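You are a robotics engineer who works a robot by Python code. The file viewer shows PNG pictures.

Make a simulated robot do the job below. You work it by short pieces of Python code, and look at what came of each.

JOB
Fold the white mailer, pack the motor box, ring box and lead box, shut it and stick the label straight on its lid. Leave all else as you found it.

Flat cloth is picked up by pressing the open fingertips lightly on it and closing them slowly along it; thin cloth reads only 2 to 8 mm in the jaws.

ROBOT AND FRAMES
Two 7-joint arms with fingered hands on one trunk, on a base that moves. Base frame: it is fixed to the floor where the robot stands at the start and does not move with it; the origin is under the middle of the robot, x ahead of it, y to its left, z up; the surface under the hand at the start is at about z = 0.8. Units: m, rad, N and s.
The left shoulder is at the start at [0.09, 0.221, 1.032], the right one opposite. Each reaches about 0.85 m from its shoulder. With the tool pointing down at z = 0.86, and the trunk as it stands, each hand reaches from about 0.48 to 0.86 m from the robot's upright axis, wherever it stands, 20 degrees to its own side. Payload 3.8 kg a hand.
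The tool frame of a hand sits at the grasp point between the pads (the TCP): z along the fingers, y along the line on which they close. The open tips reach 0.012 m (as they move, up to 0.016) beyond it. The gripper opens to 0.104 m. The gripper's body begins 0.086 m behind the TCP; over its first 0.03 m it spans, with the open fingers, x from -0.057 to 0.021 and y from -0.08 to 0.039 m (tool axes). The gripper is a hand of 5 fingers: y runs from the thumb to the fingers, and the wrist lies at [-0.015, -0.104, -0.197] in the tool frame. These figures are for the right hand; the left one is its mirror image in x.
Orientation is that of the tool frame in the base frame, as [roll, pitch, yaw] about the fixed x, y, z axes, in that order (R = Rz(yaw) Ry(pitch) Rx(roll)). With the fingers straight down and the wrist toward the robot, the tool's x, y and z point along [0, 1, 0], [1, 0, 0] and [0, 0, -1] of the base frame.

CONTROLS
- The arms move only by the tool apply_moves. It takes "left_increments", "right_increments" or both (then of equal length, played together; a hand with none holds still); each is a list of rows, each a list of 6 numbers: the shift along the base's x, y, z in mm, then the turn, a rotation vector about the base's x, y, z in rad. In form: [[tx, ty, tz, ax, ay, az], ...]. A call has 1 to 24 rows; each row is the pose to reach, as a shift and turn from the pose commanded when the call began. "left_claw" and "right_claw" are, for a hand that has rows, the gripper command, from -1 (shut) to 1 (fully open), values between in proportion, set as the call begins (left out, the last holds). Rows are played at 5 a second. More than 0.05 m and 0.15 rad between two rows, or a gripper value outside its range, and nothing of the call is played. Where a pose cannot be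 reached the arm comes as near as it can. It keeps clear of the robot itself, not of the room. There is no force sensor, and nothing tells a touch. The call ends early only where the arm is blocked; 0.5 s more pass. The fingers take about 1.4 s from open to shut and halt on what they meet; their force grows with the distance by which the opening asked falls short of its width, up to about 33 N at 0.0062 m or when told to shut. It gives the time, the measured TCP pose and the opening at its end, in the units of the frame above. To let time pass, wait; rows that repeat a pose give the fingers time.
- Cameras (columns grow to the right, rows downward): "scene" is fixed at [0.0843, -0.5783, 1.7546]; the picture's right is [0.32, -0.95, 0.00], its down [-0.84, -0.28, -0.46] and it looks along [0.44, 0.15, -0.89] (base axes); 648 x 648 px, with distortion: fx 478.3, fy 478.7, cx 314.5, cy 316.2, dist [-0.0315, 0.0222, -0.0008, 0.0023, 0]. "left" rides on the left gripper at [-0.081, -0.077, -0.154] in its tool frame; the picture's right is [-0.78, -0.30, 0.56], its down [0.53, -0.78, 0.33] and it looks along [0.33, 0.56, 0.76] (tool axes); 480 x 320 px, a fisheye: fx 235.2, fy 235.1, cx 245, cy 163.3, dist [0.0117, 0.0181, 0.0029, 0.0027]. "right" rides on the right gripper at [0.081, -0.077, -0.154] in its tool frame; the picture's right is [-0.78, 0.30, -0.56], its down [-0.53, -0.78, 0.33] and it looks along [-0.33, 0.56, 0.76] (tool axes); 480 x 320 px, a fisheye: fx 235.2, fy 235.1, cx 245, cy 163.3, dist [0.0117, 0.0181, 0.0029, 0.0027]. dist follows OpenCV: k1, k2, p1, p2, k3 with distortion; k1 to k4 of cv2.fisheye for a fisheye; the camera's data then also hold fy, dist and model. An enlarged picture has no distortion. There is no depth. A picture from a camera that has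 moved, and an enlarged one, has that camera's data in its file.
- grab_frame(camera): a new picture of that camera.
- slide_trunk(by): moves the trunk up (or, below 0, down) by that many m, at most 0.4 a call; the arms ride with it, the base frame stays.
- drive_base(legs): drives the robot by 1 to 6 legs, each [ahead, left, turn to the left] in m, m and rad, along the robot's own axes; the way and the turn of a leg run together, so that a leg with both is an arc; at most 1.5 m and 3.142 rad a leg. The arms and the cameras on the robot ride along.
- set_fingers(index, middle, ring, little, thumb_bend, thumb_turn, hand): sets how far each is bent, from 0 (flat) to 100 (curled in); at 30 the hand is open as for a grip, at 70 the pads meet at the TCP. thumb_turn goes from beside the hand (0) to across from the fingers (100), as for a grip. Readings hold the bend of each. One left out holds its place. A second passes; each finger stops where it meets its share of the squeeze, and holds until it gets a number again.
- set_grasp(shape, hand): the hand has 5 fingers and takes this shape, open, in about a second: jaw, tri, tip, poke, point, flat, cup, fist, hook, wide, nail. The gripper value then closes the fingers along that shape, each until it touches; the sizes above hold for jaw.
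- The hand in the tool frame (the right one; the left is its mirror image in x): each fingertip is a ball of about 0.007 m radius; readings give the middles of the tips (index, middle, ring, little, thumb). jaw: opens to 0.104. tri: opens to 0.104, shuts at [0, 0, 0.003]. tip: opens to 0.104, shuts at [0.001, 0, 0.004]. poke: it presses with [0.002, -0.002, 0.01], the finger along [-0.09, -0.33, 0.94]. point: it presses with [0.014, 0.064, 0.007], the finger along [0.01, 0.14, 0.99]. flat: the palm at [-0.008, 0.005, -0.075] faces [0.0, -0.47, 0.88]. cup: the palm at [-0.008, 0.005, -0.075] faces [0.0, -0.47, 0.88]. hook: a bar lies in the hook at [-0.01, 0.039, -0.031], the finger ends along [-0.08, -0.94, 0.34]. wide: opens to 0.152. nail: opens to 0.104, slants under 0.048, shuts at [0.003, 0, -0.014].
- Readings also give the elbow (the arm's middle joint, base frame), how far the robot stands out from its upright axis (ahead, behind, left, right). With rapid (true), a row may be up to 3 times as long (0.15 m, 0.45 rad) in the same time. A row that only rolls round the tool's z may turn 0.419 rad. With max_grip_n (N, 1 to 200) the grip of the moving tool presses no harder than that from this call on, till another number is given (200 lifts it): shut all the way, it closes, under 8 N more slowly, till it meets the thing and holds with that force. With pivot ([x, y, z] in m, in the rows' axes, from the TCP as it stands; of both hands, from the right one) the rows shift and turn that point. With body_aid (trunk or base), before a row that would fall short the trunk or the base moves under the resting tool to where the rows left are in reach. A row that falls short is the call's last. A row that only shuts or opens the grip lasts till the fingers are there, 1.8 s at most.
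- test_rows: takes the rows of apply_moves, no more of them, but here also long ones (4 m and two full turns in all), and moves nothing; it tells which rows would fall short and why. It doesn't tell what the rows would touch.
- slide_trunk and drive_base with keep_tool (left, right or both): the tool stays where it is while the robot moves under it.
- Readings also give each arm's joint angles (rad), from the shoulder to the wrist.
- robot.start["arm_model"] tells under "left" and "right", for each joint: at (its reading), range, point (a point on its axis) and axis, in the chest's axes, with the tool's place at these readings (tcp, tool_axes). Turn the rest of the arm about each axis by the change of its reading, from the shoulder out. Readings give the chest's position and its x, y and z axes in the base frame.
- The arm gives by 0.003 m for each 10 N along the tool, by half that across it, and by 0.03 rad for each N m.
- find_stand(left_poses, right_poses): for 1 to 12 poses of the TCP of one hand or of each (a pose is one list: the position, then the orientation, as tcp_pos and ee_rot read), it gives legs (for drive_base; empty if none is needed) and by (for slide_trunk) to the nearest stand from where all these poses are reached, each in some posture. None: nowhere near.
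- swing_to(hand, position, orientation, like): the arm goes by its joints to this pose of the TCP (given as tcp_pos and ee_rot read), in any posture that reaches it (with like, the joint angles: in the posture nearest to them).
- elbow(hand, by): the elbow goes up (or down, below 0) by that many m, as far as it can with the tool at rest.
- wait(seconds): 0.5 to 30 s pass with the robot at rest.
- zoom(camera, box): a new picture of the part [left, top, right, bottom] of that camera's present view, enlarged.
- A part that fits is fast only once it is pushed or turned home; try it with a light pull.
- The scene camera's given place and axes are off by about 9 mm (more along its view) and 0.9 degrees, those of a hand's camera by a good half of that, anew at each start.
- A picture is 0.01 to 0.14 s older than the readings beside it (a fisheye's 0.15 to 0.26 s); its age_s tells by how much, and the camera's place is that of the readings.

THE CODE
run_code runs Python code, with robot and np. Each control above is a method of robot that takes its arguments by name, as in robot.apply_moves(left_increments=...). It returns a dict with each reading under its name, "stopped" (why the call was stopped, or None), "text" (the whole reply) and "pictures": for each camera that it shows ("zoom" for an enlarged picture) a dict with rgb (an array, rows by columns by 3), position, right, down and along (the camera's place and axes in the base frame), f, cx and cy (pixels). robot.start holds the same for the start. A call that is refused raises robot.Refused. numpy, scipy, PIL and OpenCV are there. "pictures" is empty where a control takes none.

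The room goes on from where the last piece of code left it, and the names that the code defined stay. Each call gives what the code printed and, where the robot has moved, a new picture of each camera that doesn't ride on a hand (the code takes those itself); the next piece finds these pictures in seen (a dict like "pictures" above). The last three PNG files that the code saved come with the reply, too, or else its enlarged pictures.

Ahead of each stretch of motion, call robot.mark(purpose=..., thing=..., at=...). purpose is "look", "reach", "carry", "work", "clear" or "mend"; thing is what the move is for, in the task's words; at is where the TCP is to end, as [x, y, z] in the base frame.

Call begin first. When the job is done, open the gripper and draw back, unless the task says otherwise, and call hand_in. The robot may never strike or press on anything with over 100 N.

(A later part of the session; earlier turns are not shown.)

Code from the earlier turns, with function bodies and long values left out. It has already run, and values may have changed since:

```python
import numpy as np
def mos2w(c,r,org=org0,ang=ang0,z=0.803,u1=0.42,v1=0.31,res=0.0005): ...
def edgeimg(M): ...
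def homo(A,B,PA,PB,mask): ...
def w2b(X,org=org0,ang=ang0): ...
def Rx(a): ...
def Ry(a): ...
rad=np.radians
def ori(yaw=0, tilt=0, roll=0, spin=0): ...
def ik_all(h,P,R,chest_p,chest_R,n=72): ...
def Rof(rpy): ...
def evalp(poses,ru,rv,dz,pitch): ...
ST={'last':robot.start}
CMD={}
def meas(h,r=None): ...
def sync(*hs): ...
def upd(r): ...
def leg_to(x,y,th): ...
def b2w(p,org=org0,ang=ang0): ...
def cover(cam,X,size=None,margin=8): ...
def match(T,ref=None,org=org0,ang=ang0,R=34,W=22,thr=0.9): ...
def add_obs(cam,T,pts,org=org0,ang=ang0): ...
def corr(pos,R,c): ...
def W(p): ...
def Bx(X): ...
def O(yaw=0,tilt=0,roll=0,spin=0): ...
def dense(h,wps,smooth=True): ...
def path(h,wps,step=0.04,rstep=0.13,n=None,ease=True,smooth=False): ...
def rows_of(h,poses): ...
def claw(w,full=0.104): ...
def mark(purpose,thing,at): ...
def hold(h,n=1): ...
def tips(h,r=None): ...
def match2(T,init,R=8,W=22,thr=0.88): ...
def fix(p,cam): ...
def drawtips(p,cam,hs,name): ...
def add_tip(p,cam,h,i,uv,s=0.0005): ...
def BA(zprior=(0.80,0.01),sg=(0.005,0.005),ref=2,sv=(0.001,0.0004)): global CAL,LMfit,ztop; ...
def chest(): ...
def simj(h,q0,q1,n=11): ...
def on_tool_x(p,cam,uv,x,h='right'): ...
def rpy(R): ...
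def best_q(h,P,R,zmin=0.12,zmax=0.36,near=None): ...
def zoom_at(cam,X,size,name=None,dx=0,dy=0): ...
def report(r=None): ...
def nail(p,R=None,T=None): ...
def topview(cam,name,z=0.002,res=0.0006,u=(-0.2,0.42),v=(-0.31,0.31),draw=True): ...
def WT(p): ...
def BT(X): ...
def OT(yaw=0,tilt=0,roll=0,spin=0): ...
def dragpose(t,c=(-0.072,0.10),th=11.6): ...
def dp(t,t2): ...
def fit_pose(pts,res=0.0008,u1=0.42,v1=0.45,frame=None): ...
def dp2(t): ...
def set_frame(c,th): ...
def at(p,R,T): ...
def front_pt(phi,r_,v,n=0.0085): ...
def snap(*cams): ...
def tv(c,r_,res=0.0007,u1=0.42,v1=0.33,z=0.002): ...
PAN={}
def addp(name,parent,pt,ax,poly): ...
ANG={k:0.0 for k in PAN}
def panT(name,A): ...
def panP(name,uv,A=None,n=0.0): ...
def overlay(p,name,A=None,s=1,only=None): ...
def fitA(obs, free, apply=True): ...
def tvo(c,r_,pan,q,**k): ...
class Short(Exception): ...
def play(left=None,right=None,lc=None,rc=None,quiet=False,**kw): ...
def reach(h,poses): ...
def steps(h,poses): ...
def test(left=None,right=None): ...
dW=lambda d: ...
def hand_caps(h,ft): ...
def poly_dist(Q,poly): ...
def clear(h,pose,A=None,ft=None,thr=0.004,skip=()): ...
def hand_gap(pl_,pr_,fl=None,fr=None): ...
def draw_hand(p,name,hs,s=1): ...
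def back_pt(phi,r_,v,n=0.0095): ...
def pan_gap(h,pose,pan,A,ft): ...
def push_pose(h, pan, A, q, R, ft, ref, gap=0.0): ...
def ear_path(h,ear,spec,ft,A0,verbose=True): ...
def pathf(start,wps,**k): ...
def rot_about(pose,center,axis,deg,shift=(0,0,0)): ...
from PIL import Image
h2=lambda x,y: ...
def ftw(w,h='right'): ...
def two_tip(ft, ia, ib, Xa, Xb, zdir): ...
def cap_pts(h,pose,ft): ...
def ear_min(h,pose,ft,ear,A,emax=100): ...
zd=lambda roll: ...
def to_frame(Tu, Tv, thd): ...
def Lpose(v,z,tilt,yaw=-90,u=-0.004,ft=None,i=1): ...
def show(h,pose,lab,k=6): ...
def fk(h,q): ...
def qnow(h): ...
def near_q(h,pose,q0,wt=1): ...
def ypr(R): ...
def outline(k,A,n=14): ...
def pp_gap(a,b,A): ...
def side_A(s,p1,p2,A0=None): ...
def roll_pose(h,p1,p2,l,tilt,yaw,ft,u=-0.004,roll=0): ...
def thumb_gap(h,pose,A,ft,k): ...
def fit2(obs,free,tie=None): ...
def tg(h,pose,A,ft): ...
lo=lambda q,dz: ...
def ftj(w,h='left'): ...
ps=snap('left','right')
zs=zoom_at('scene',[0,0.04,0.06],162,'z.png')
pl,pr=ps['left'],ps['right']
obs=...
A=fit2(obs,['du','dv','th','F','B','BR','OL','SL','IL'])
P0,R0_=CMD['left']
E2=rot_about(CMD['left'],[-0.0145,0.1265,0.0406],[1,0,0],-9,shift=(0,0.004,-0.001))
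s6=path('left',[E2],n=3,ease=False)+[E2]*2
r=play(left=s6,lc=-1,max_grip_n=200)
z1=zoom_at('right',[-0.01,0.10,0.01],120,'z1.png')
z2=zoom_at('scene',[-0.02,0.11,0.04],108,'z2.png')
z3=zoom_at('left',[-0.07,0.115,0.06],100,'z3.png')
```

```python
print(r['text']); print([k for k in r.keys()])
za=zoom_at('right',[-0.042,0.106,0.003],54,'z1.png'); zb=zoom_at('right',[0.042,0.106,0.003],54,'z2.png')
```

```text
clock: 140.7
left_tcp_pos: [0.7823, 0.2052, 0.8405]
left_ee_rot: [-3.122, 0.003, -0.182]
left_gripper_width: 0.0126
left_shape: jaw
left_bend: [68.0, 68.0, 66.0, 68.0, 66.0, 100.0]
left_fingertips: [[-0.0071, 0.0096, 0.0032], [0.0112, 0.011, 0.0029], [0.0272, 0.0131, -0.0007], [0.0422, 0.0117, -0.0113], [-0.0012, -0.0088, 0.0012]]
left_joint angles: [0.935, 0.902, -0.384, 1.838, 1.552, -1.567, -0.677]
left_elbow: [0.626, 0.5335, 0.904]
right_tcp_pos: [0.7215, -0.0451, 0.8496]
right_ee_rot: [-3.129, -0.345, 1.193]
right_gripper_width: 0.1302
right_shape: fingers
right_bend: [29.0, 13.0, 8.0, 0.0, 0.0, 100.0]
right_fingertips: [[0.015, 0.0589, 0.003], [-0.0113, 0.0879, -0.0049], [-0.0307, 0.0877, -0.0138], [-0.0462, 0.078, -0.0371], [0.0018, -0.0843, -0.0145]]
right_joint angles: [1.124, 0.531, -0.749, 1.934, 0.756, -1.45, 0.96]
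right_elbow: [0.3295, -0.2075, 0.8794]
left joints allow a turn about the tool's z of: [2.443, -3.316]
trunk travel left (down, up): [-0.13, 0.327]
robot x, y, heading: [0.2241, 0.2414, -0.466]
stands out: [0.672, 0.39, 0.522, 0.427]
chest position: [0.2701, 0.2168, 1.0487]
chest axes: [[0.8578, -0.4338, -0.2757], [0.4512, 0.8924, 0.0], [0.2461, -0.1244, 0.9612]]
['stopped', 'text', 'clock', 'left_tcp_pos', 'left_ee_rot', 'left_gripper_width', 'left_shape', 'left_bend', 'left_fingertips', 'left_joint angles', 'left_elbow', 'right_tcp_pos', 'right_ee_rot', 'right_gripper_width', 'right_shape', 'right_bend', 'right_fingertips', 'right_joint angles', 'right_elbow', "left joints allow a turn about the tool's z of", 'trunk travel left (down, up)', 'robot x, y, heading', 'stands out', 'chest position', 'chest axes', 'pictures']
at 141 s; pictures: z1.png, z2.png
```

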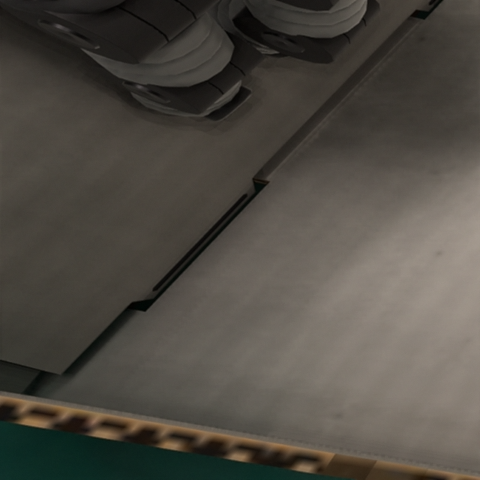

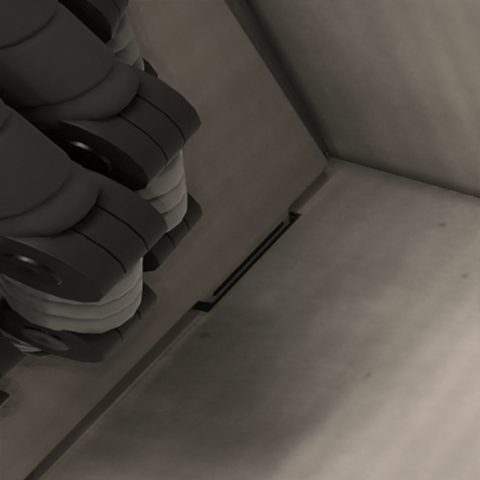

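```python
E3=rot_about(CMD['left'],[-0.0168,0.1202,0.0405],[1,0,0],6,shift=(0,0.0,-0.007))
s7=path('left',[E3],n=3,ease=False); test(left=s7)
mark('work','white mailer: press the left tabs home',E3[0])
r=play(left=s7)
print(tips('left'),r['left_bend'])
za=zoom_at('right',[-0.042,0.106,0.003],54,'z1.png'); zb=zoom_at('right',[0.042,0.106,0.003],54,'z2.png'); z3=zoom_at('left',[-0.07,0.108,0.06],100,'z3.png')
```

```text
left d 0.423..0.424 step 0.003 0.035 every row is in reach
left tcp [-0.0137  0.112   0.0391] err mm [1.9 1.  6. ] rot [-0.001 -0.003  0.   ] w 0.0082 q [ 1.01  0.87 -0.46  1.83  1.48 -1.63 -0.64] elb [-0.22  0.39  0.11]
right tcp [-0.0252 -0.146   0.0506] err mm [-0.4  0.1 -0.1] rot [-0.003 -0.003  0.001] w 0.1302 q [ 1.12  0.53 -0.75  1.93  0.75 -1.45  0.96] elb [-0.38 -0.38  0.08]
[[-0.0191  0.103   0.0347]
 [-0.0015  0.1039  0.0354]
 [ 0.0143  0.1025  0.0394]
 [ 0.0285  0.1022  0.0501]
 [-0.013   0.1202  0.0382]] [70.0, 70.0, 69.0, 70.0, 66.0, 100.0]
at 142 s; pictures: scene, z1.png, z2.png, z3.png
```

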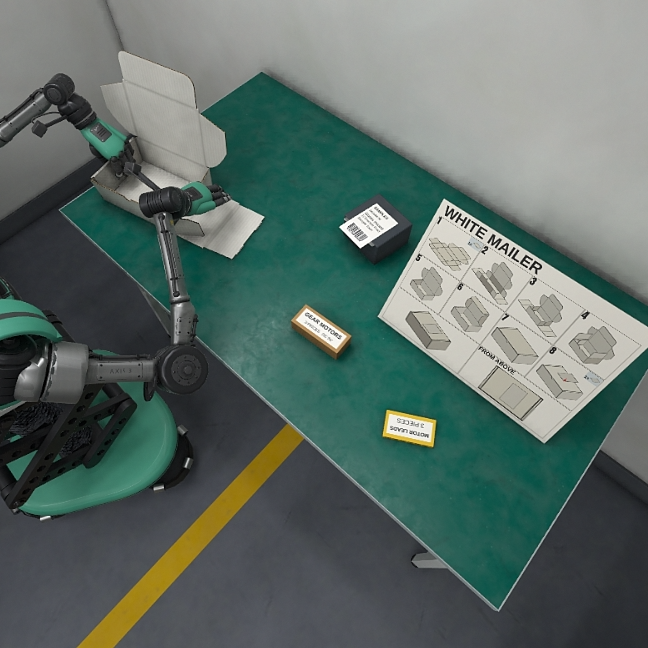

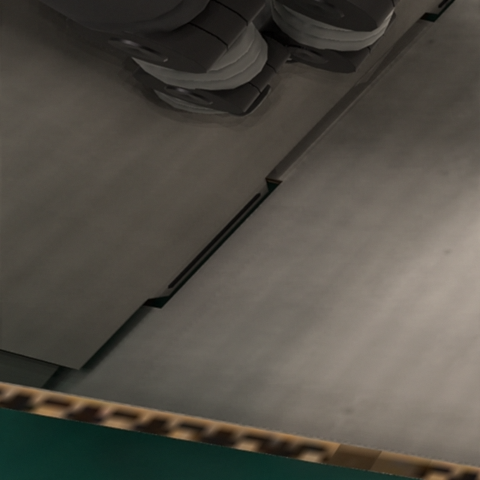

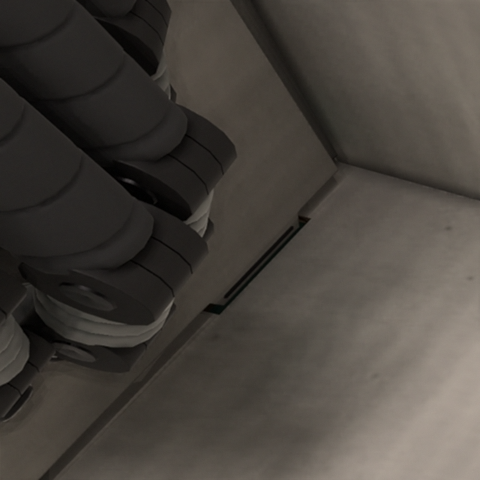

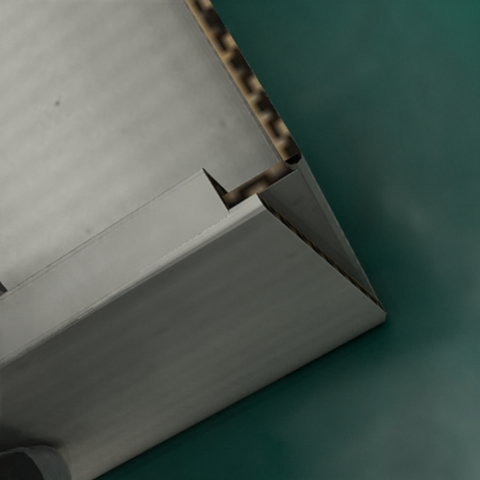

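```python
def enh(p,name,box=None,s=2,g=0.55):
    a=p['rgb'].astype(float)
    if box: a=a[box[1]:box[3],box[0]:box[2]]
    lo_,hi=np.percentile(a,0.2),np.percentile(a,99.5); a=(np.clip((a-lo_)/(hi-lo_),0,1)**g*255).astype(np.uint8)
    I=Image.fromarray(a); I.resize((I.width*s,I.height*s),Image.LANCZOS).save(name)
enh(za,'z1.png',(20,150,320,420),3); enh(zb,'z2.png',(150,130,380,360),4)
zc=zoom_at('scene',[-0.05,0.105,0.03],108); enh(zc,'z3.png',(130,180,460,480),3)
```

```text
at 142 s; pictures: z1.png, z2.png, z3.png
```

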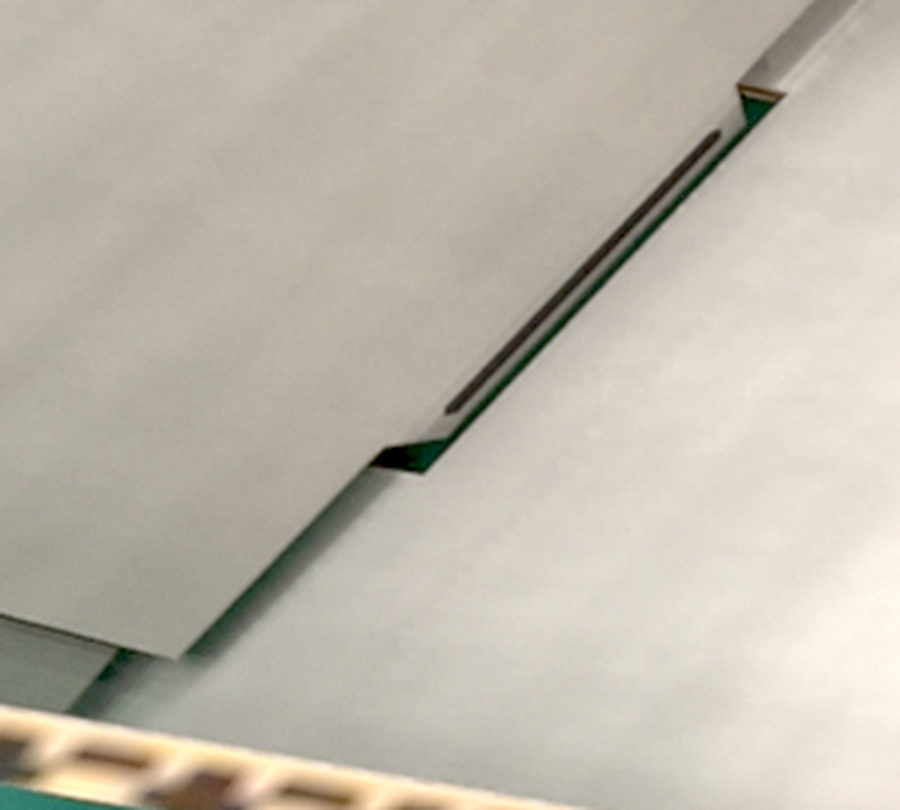

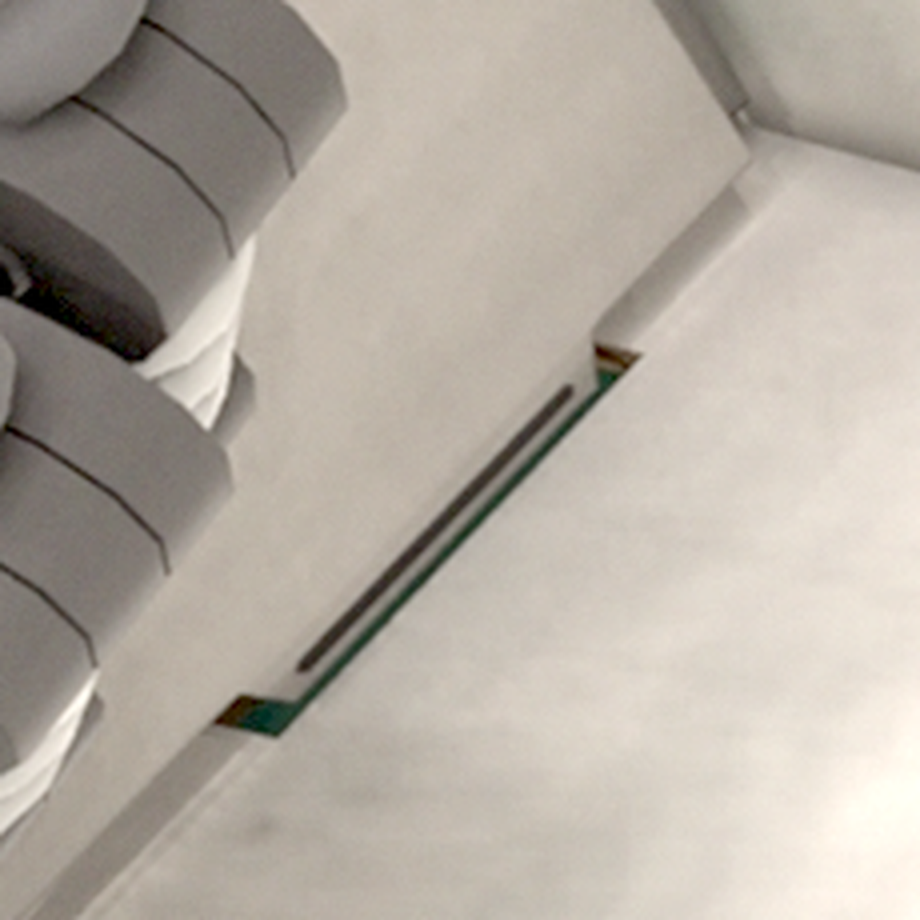

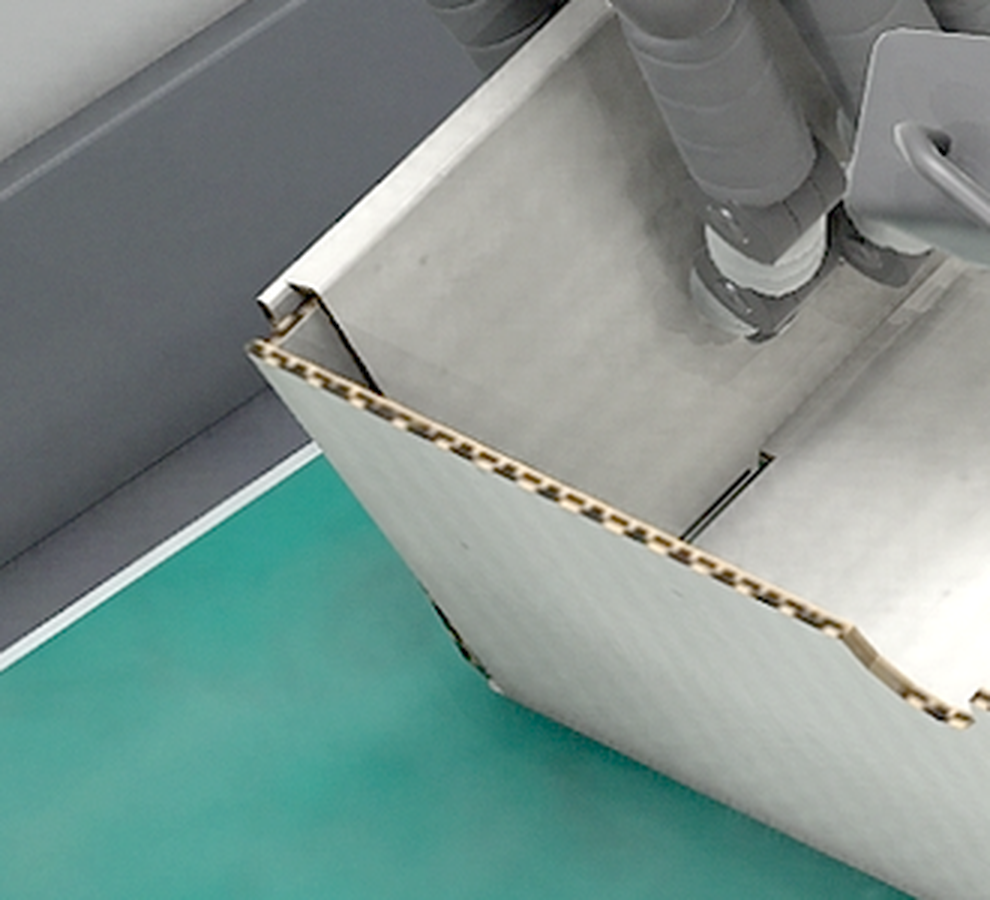

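```python
print(ST['last']['text']); print(list(ST['last'].keys()))
z3=zoom_at('left',[-0.077,0.109,0.08],54); enh(z3,'z3.png',None,2,0.8)
z4=zoom_at('scene',[-0.077,0.109,0.08],108); enh(z4,'z4.png',(244,244,404,404),6,0.8)
z5=zoom_at('scene',[0.077,0.109,0.08],108); enh(z5,'z5.png',(244,244,404,404),6,0.8)
```

```text
clock: 141.8
left_tcp_pos: [0.7841, 0.2054, 0.838]
left_ee_rot: [-3.02, -0.002, -0.185]
left_gripper_width: 0.0082
left_shape: jaw
left_bend: [70.0, 70.0, 69.0, 70.0, 66.0, 100.0]
left_fingertips: [[-0.0056, 0.0094, 0.0032], [0.0121, 0.0087, 0.0027], [0.0278, 0.0099, -0.0015], [0.0421, 0.0091, -0.0121], [0.0008, -0.008, 0.0018]]
left_joint angles: [1.012, 0.873, -0.461, 1.826, 1.478, -1.632, -0.639]
left_elbow: [0.6367, 0.5207, 0.9054]
right_tcp_pos: [0.7211, -0.045, 0.8495]
right_ee_rot: [-3.129, -0.345, 1.193]
right_gripper_width: 0.1302
right_shape: fingers
right_bend: [29.0, 13.0, 8.0, 0.0, 0.0, 100.0]
right_fingertips: [[0.0156, 0.0587, 0.0016], [-0.0113, 0.0879, -0.0049], [-0.0307, 0.0877, -0.0138], [-0.0462, 0.078, -0.0371], [0.0018, -0.0843, -0.0145]]
right_joint angles: [1.122, 0.531, -0.749, 1.932, 0.754, -1.45, 0.958]
right_elbow: [0.3295, -0.2075, 0.8794]
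left joints allow a turn about the tool's z of: [2.443, -3.316]
trunk travel left (down, up): [-0.13, 0.327]
robot x, y, heading: [0.2242, 0.2414, -0.466]
stands out: [0.672, 0.39, 0.516, 0.427]
chest position: [0.2693, 0.2168, 1.0489]
chest axes: [[0.8582, -0.4337, -0.2748], [0.4511, 0.8925, 0.0004], [0.2451, -0.1242, 0.9615]]
['stopped', 'text', 'clock', 'left_tcp_pos', 'left_ee_rot', 'left_gripper_width', 'left_shape', 'left_bend', 'left_fingertips', 'left_joint angles', 'left_elbow', 'right_tcp_pos', 'right_ee_rot', 'right_gripper_width', 'right_shape', 'right_bend', 'right_fingertips', 'right_joint angles', 'right_elbow', "left joints allow a turn about the tool's z of", 'trunk travel left (down, up)', 'robot x, y, heading', 'stands out', 'chest position', 'chest axes', 'pictures']
at 142 s; pictures: z3.png, z4.png, z5.png
```

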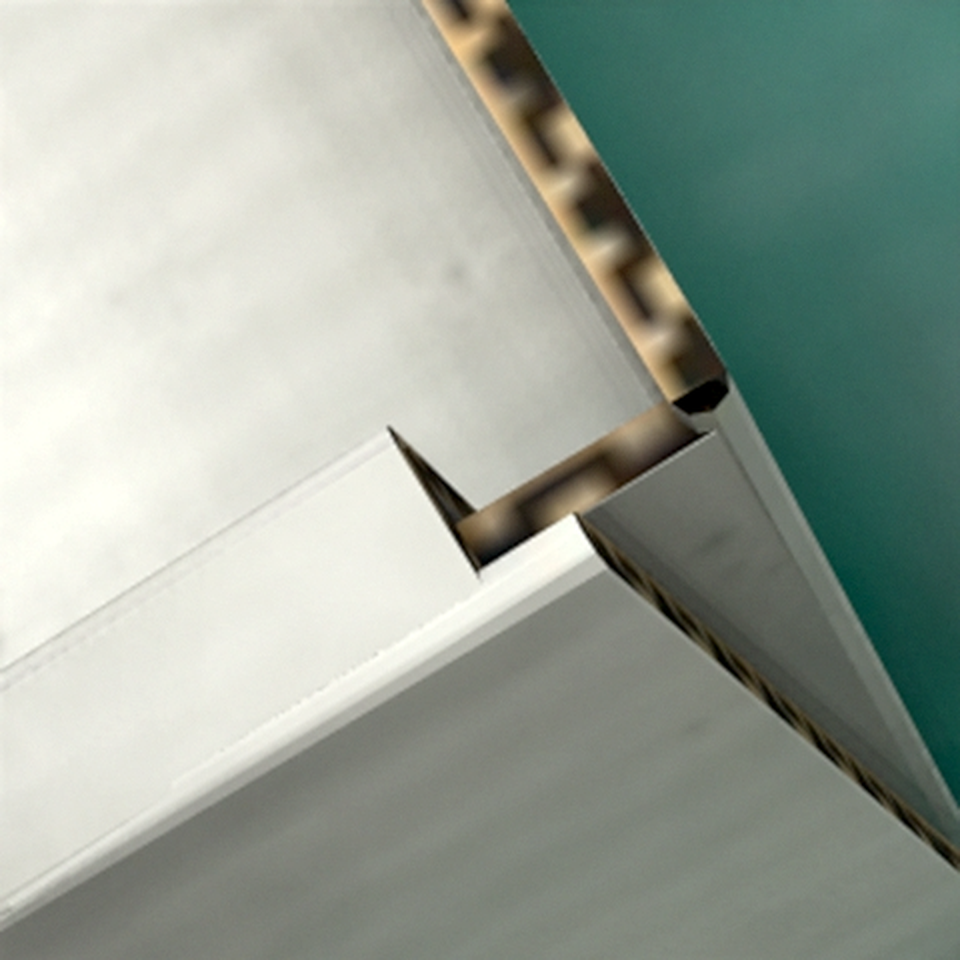

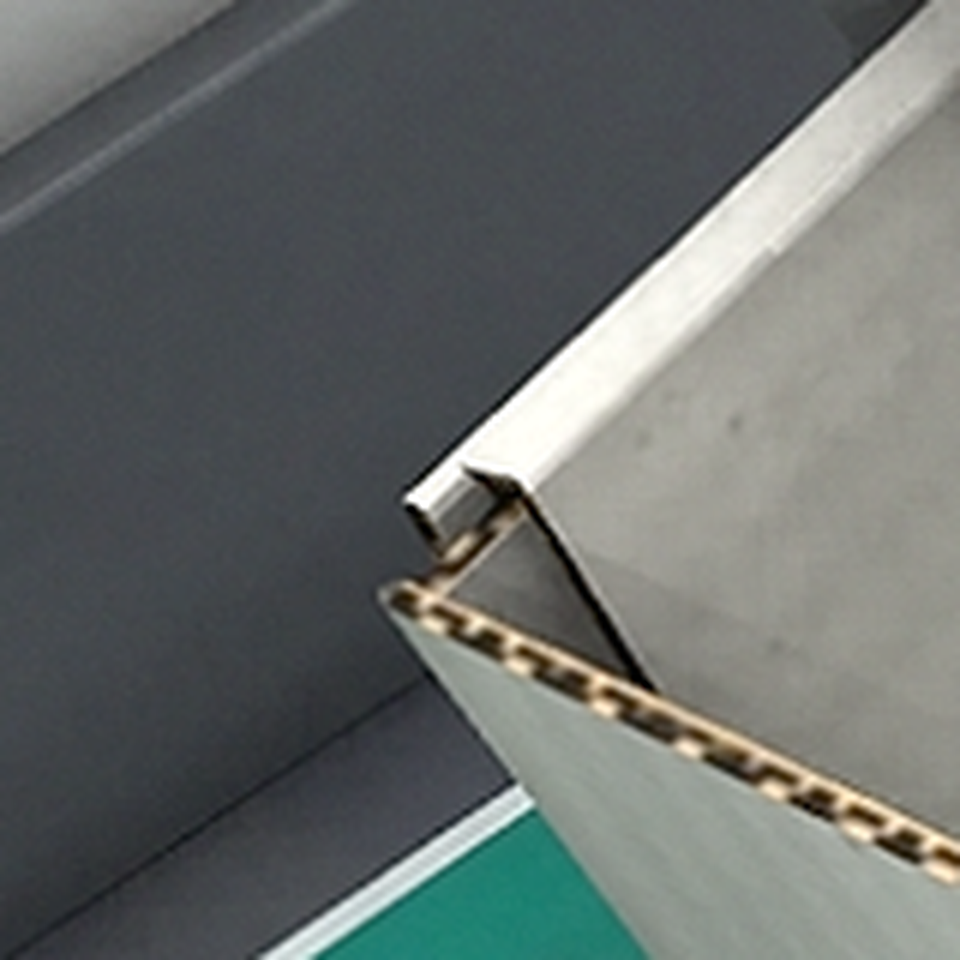

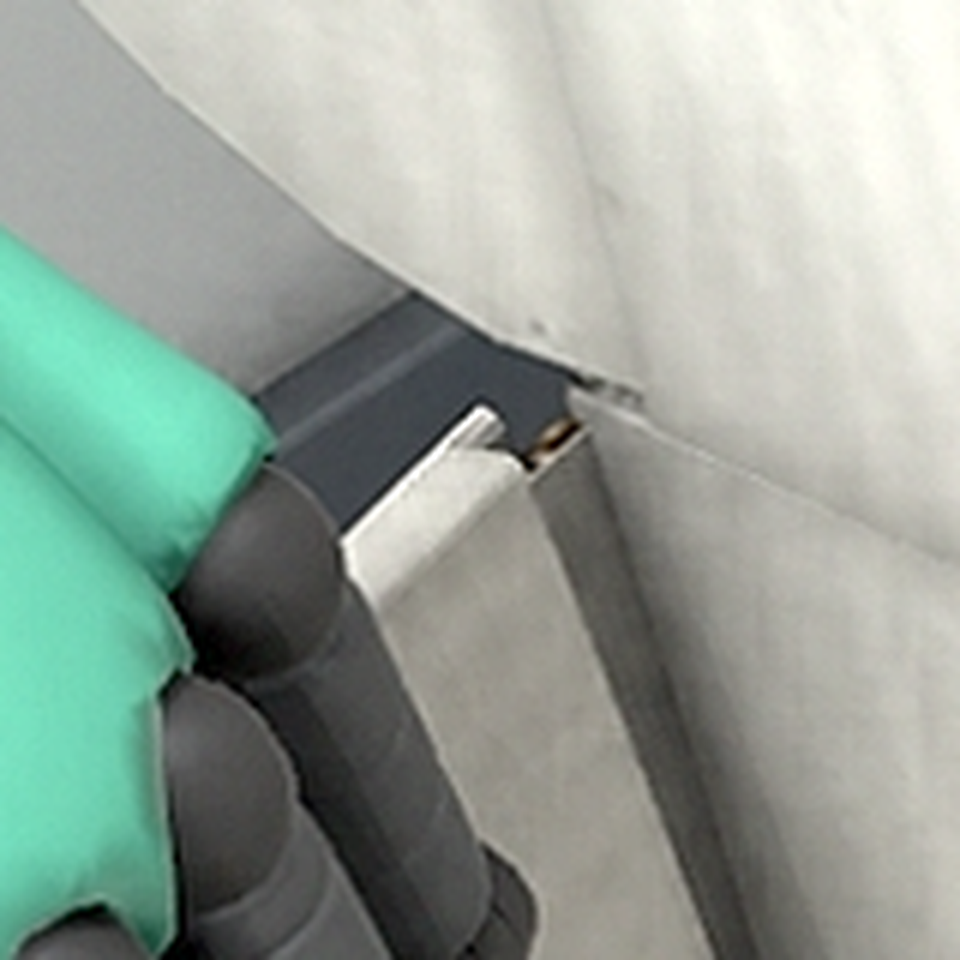

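```python
P,R=meas('left'); E4=(CMD['left'][0]+[0,0,0.005],CMD['left'][1])
mark('work','white mailer: check that the left tabs hold',E4[0])
r=play(left=[E4]*3,lc=claw(0.02))
print(tips('left'),r['left_bend'])
za=zoom_at('right',[-0.042,0.106,0.003],54); enh(za,'z1.png',None,2,0.6)
z4=zoom_at('scene',[-0.077,0.109,0.08],108); enh(z4,'z4.png',(244,244,404,404),6,0.8)
```

```text
left tcp [-0.0147  0.1124  0.0374] err mm [ 0.9  1.5 -0.7] rot [0.003 0.005 0.002] w 0.0206 q [ 1.01  0.87 -0.46  1.83  1.48 -1.64 -0.64] elb [-0.22  0.39  0.11]
right tcp [-0.0249 -0.1461  0.0508] err mm [-0.1  0.   0.1] rot [-0.003 -0.003  0.001] w 0.1301 q [ 1.12  0.53 -0.75  1.93  0.76 -1.45  0.96] elb [-0.38 -0.38  0.08]
[[-0.0193  0.0993  0.0334]
 [-0.0019  0.0994  0.0339]
 [ 0.0135  0.0984  0.0362]
 [ 0.0274  0.0978  0.0471]
 [-0.0141  0.1265  0.038 ]] [65.0, 66.0, 66.0, 67.0, 62.0, 100.0]
at 143 s; pictures: scene, z1.png, z4.png
```

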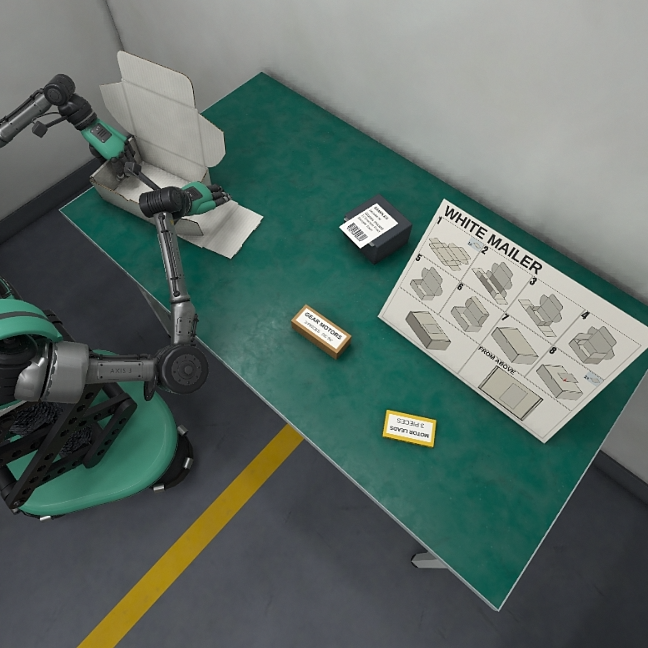

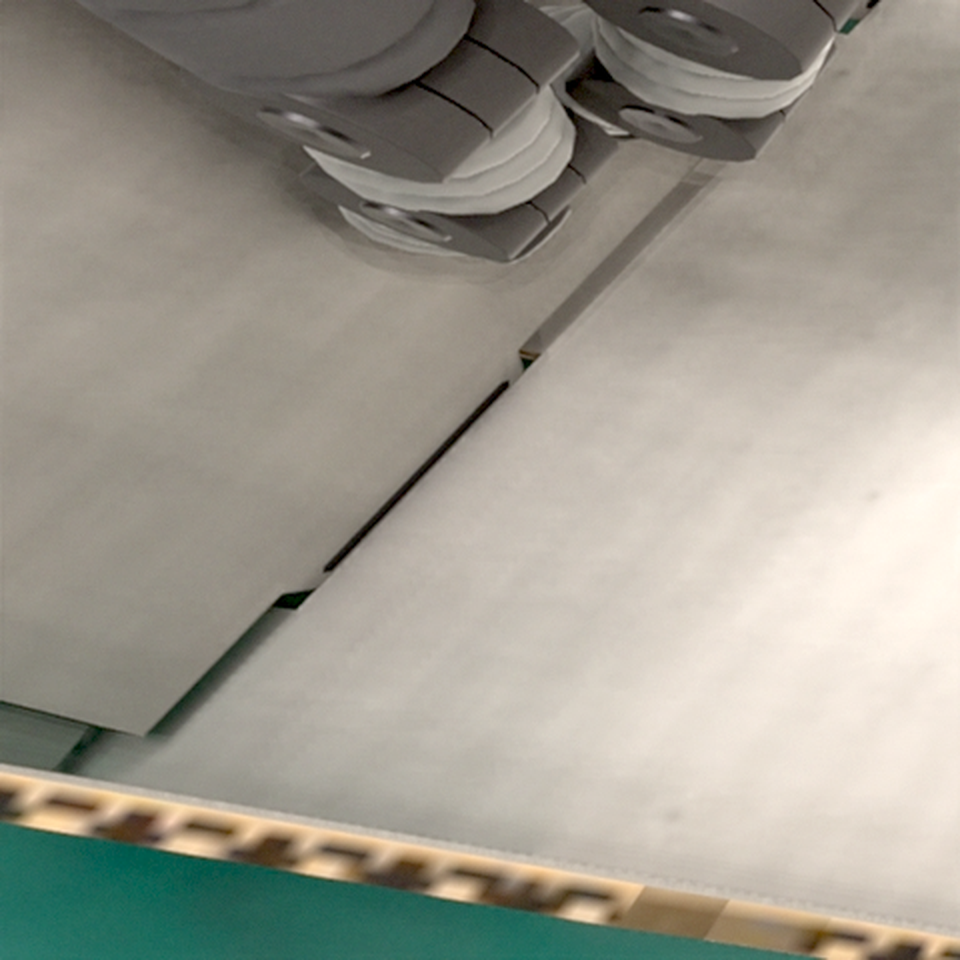

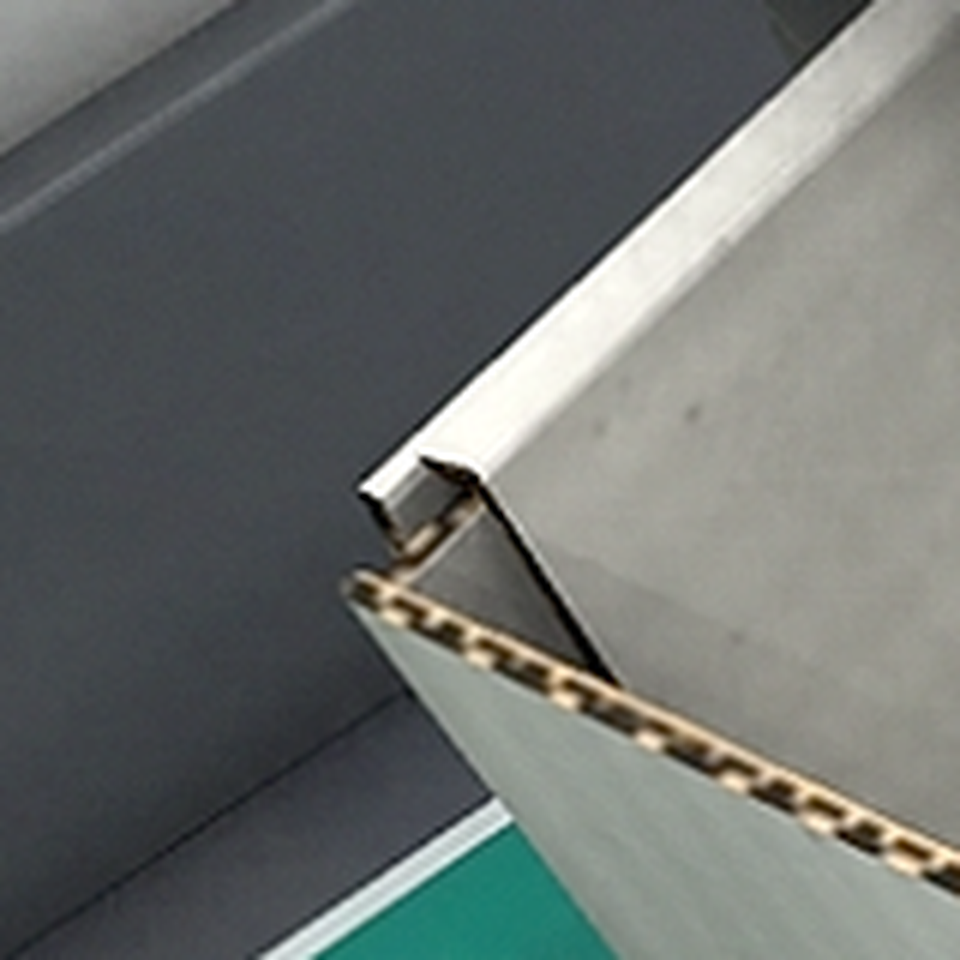

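```python
ps=snap('left','right'); pl,pr=ps['left'],ps['right']; zs=zoom_at('scene',[0,0.04,0.06],162,'z.png')
for k in ('OL',): ANG[k]=90
ANG.update(SL=78,IL=101)
print(Bx(meas('left')[0]))
```

```text
[-0.0147  0.1124  0.0374]
at 143 s; pictures: l.png, r.png, z.png
```

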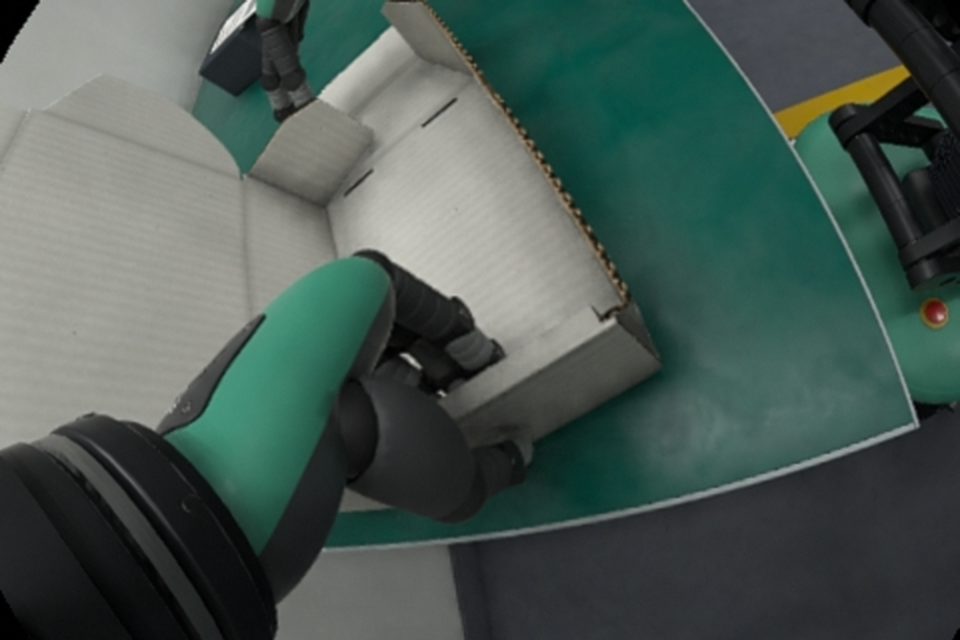

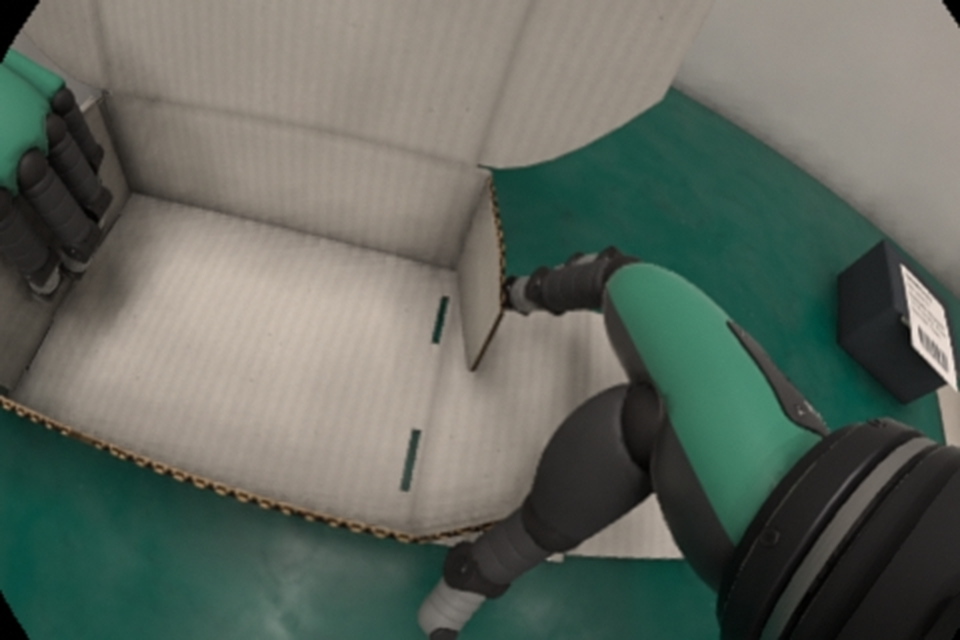

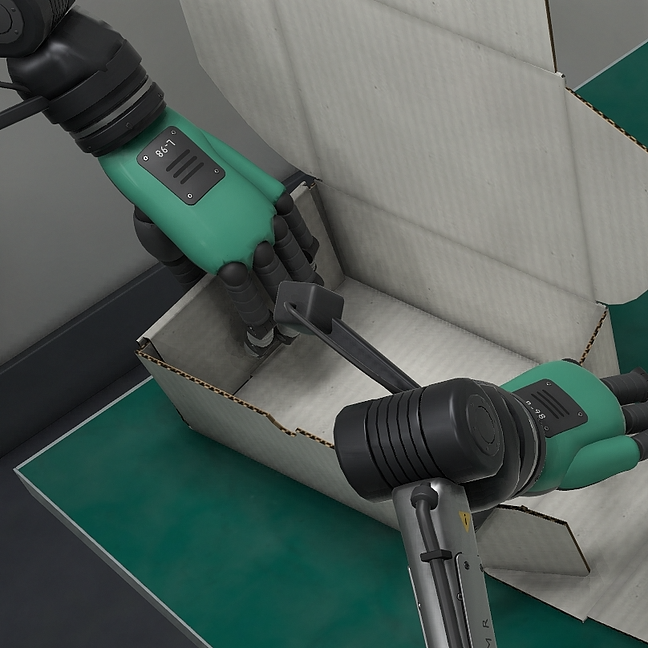

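```python
obs=[(zs,(137,353),'F',(-0.1578,0.119)),(zs,(138,339),'OL',(-0.081,0.201)),(zs,(190,429),'base',(-0.081,0.12)),(zs,(607,307),'B',(0.1578,-0.119)),(zs,(585,619),'OR',(-0.081,-0.201)),(zs,(344,275),'IL',(0.074,0.284)),(zs,(566,521),'FR',(-0.1397,-0.194)),
(pr,h2(440,319),'base',(0.042,-0.115)),(pr,h2(411,460),'base',(-0.042,-0.115)),(pr,h2(490,170),'B',(0.1578,-0.119)),(pr,h2(413,541),'F',(-0.1578,-0.119)),(pl,h2(661,366),'base',(-0.081,0.12)),(pl,h2(617,316),'OL',(-0.081,0.201)),(pl,h2(630,301),'F',(-0.1578,0.119)),(pl,h2(439,113),'base',(-0.042,-0.115)),(pl,h2(358,183),'base',(0.042,-0.115)),(pr,h2(502,312),'BR',(0.1397,-0.194)),(zs,(563,77),'lid',(0.314,-0.111))]
A=fit2(obs,['du','dv','th','F','B','BR','FR','OL','lid'])
for k in A:
    if k in PAN: ANG[k]=float(A[k])
set_frame((A['du']/1000,A['dv']/1000),rad(A['th'])); print(tips('left'),Bx(meas('left')[0]))
def top_pose(h,w,tilt,ytop,u=-0.012):
    sg=1 if h=='left' else -1; s='L' if h=='left' else 'R'; ft=ftj(w,h); R=O(-90*sg,tilt); A_=side_A(s,90,180)
    for zt in np.arange(-0.02,-0.09,-0.0005):
        pose=at([u,sg*0.118,0.082],R,[0,ytop,zt]); g=pan_gap(h,pose,'S'+s,A_,ft)
        if g[0]<0: break
    return pose,zt,g[1],clear(h,pose,A_,ft,0.012,skip=('S'+s,'F'+s,'B'+s))
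for w in (0.05,0.07):
  for tilt in (10,20,30):
    for yt in (0.012,0.02,0.028):
        pose,zt,nm_,c=top_pose('left',w,tilt,yt); T=Bx(ftj(w)@pose[1].T+pose[0]); print(w,tilt,yt,round(zt,3),nm_,'TCP',np.round(Bx(pose[0])[1:],3),'f',np.round(T[1,1:],3),'t',np.round(T[4,1:],3),c)
```

```text
{'du': 2.3, 'dv': -3.6, 'th': 0.3, 'F': 84.0, 'B': 84.7, 'BR': 77.1, 'FR': 23.0, 'OL': 90.8, 'lid': -2.3} res mm [2.  0.7 1.2 0.5 1.2 1.8 0.7 1.8 1.9 2.9 4.  2.1 0.9 2.9 2.7 2.8 0.1 0.6]
frame in T [0.0095 0.1359 0.0007] 15.653510339941226
[[-0.021   0.103   0.0334]
 [-0.0036  0.103   0.0339]
 [ 0.0117  0.102   0.0362]
 [ 0.0257  0.1013  0.0471]
 [-0.0156  0.1302  0.038 ]] [-0.0163  0.1161  0.0374]
0.05 10 0.012 -0.057 m1 TCP [0.12  0.024] f [0.087 0.026] t [0.151 0.015] OL:palm+0 IL:m1-0 table:t3+8
0.05 10 0.02 -0.048 i1 TCP [0.129 0.031] f [0.097 0.034] t [0.161 0.022] OL:i1+3 IL:i1-0
0.05 10 0.028 -0.02 l3 TCP [0.142 0.057] f [0.11 0.06] t [0.173 0.048] OL:i3+1 IL:i3-5
0.05 20 0.012 -0.058 palm TCP [0.11  0.024] f [0.078 0.032] t [0.139 0.01 ] base:t3+11 OL:palm-1 IL:m1+0 table:t3+2
0.05 20 0.02 -0.049 i1 TCP [0.12  0.029] f [0.088 0.037] t [0.149 0.015] OL:i1+2 IL:i1-0 table:t3+8
0.05 20 0.028 -0.02 l3 TCP [0.137 0.054] f [0.106 0.062] t [0.167 0.039] OL:l3+3 IL:l3-3
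0.05 30 0.012 -0.057 palm TCP [0.1   0.027] f [0.07 0.04] t [0.126 0.007] base:t3-1 OL:t3-4 IL:m1+1 table:t3+0
0.05 30 0.02 -0.05 i1 TCP [0.11  0.029] f [0.08  0.042] t [0.137 0.01 ] base:t3+9 OL:i1+2 IL:i1-0 table:t3+2
0.05 30 0.028 -0.02 l3 TCP [0.132 0.051] f [0.102 0.064] t [0.159 0.032] OL:l3+4 IL:l3-3
0.07 10 0.012 -0.058 m1 TCP [0.12  0.023] f [0.078 0.027] t [0.161 0.014] OL:palm-0 IL:m1-0 table:t3+6
0.07 10 0.02 -0.051 i1 TCP [0.129 0.028] f [0.087 0.032] t [0.17  0.019] OL:i1+3 IL:i1-0
0.07 10 0.028 -0.043 i1 TCP [0.138 0.035] f [0.096 0.038] t [0.179 0.025] OL:i1+3 IL:i1-0
0.07 20 0.012 -0.058 palm TCP [0.11  0.024] f [0.069 0.034] t [0.148 0.007] OL:palm-1 IL:m1+0 table:t3-0
0.07 20 0.02 -0.052 i1 TCP [0.119 0.027] f [0.079 0.037] t [0.158 0.01 ] OL:i1+2 IL:i1-0 table:t3+3
0.07 20 0.028 -0.044 i1 TCP [0.129 0.031] f [0.089 0.042] t [0.168 0.015] OL:i1+2 IL:i1-0 table:t3+8
0.07 30 0.012 -0.057 palm TCP [0.1   0.027] f [0.062 0.044] t [0.135 0.004] base:t3+5 OL:palm-1 IL:m1+2 table:t3-4
0.07 30 0.02 -0.053 i1 TCP [0.109 0.027] f [0.071 0.044] t [0.144 0.004] OL:m1+1 IL:i1-0 table:t3-4
0.07 30 0.028 -0.045 i1 TCP [0.12  0.029] f [0.082 0.046] t [0.155 0.006] OL:i1+1 IL:i1-0 table:t3-1
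at 143 s; pictures: none, as the robot has not moved
```

```python
pose,zt,nm_,c=top_pose('left',0.056,12,0.021); print(zt,nm_,c,Bx(pose[0]))
PR=(pose[0]-[0,0,0.010],pose[1]); pre=(pose[0]+[0,0,0.004],pose[1])
s8=path('left',[pre],n=3,ease=False)+pathf(pre,[PR],n=3,ease=False); test(left=s8)
print(clear('left',PR,side_A('L',90,180),ftj(0.056),0.01))
mark('work','white mailer: press the left top down',PR[0])
r=play(left=s8,lc=claw(0.056))
print(tips('left'),r['left_bend'])
za=zoom_at('right',[-0.042,0.113,0.003],54); enh(za,'z1.png',None,2,0.6)
z4=zoom_at('scene',[-0.077,0.118,0.08],108); enh(z4,'z4.png',(244,244,404,404),6,0.8); ps=snap('left')
```

```text
-0.04800000000000003 i1 OL:i1+3 IL:i1-0 [-0.012   0.1286  0.0307]
left d 0.425..0.433 step 0.005 0.111 every row is in reach
FL:i1+2 BL:l1-1 OL:i1-5 SL:i1-8 IL:i1-8 table:t3+3
left tcp [-0.0101  0.1292  0.0199] err mm [ 1.9  0.6 -0.8] rot [0.007 0.    0.003] w 0.0556 q [ 0.7   0.93 -0.21  1.79  1.71 -1.42 -0.89] elb [-0.27  0.43  0.09]
right tcp [-0.0278 -0.1421  0.0507] err mm [ 0.   0.2 -0. ] rot [-0.003 -0.003  0.001] w 0.13 q [ 1.12  0.53 -0.75  1.93  0.76 -1.45  0.96] elb [-0.38 -0.38  0.08]
[[-0.0156  0.094   0.0232]
 [ 0.0017  0.095   0.0228]
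 [ 0.0176  0.0954  0.0263]
 [ 0.0328  0.0942  0.039 ]
 [-0.0099  0.1638  0.0095]] [48.0, 48.0, 49.0, 49.0, 49.0, 100.0]
at 144 s; pictures: scene, z1.png, z4.png, l.png
```

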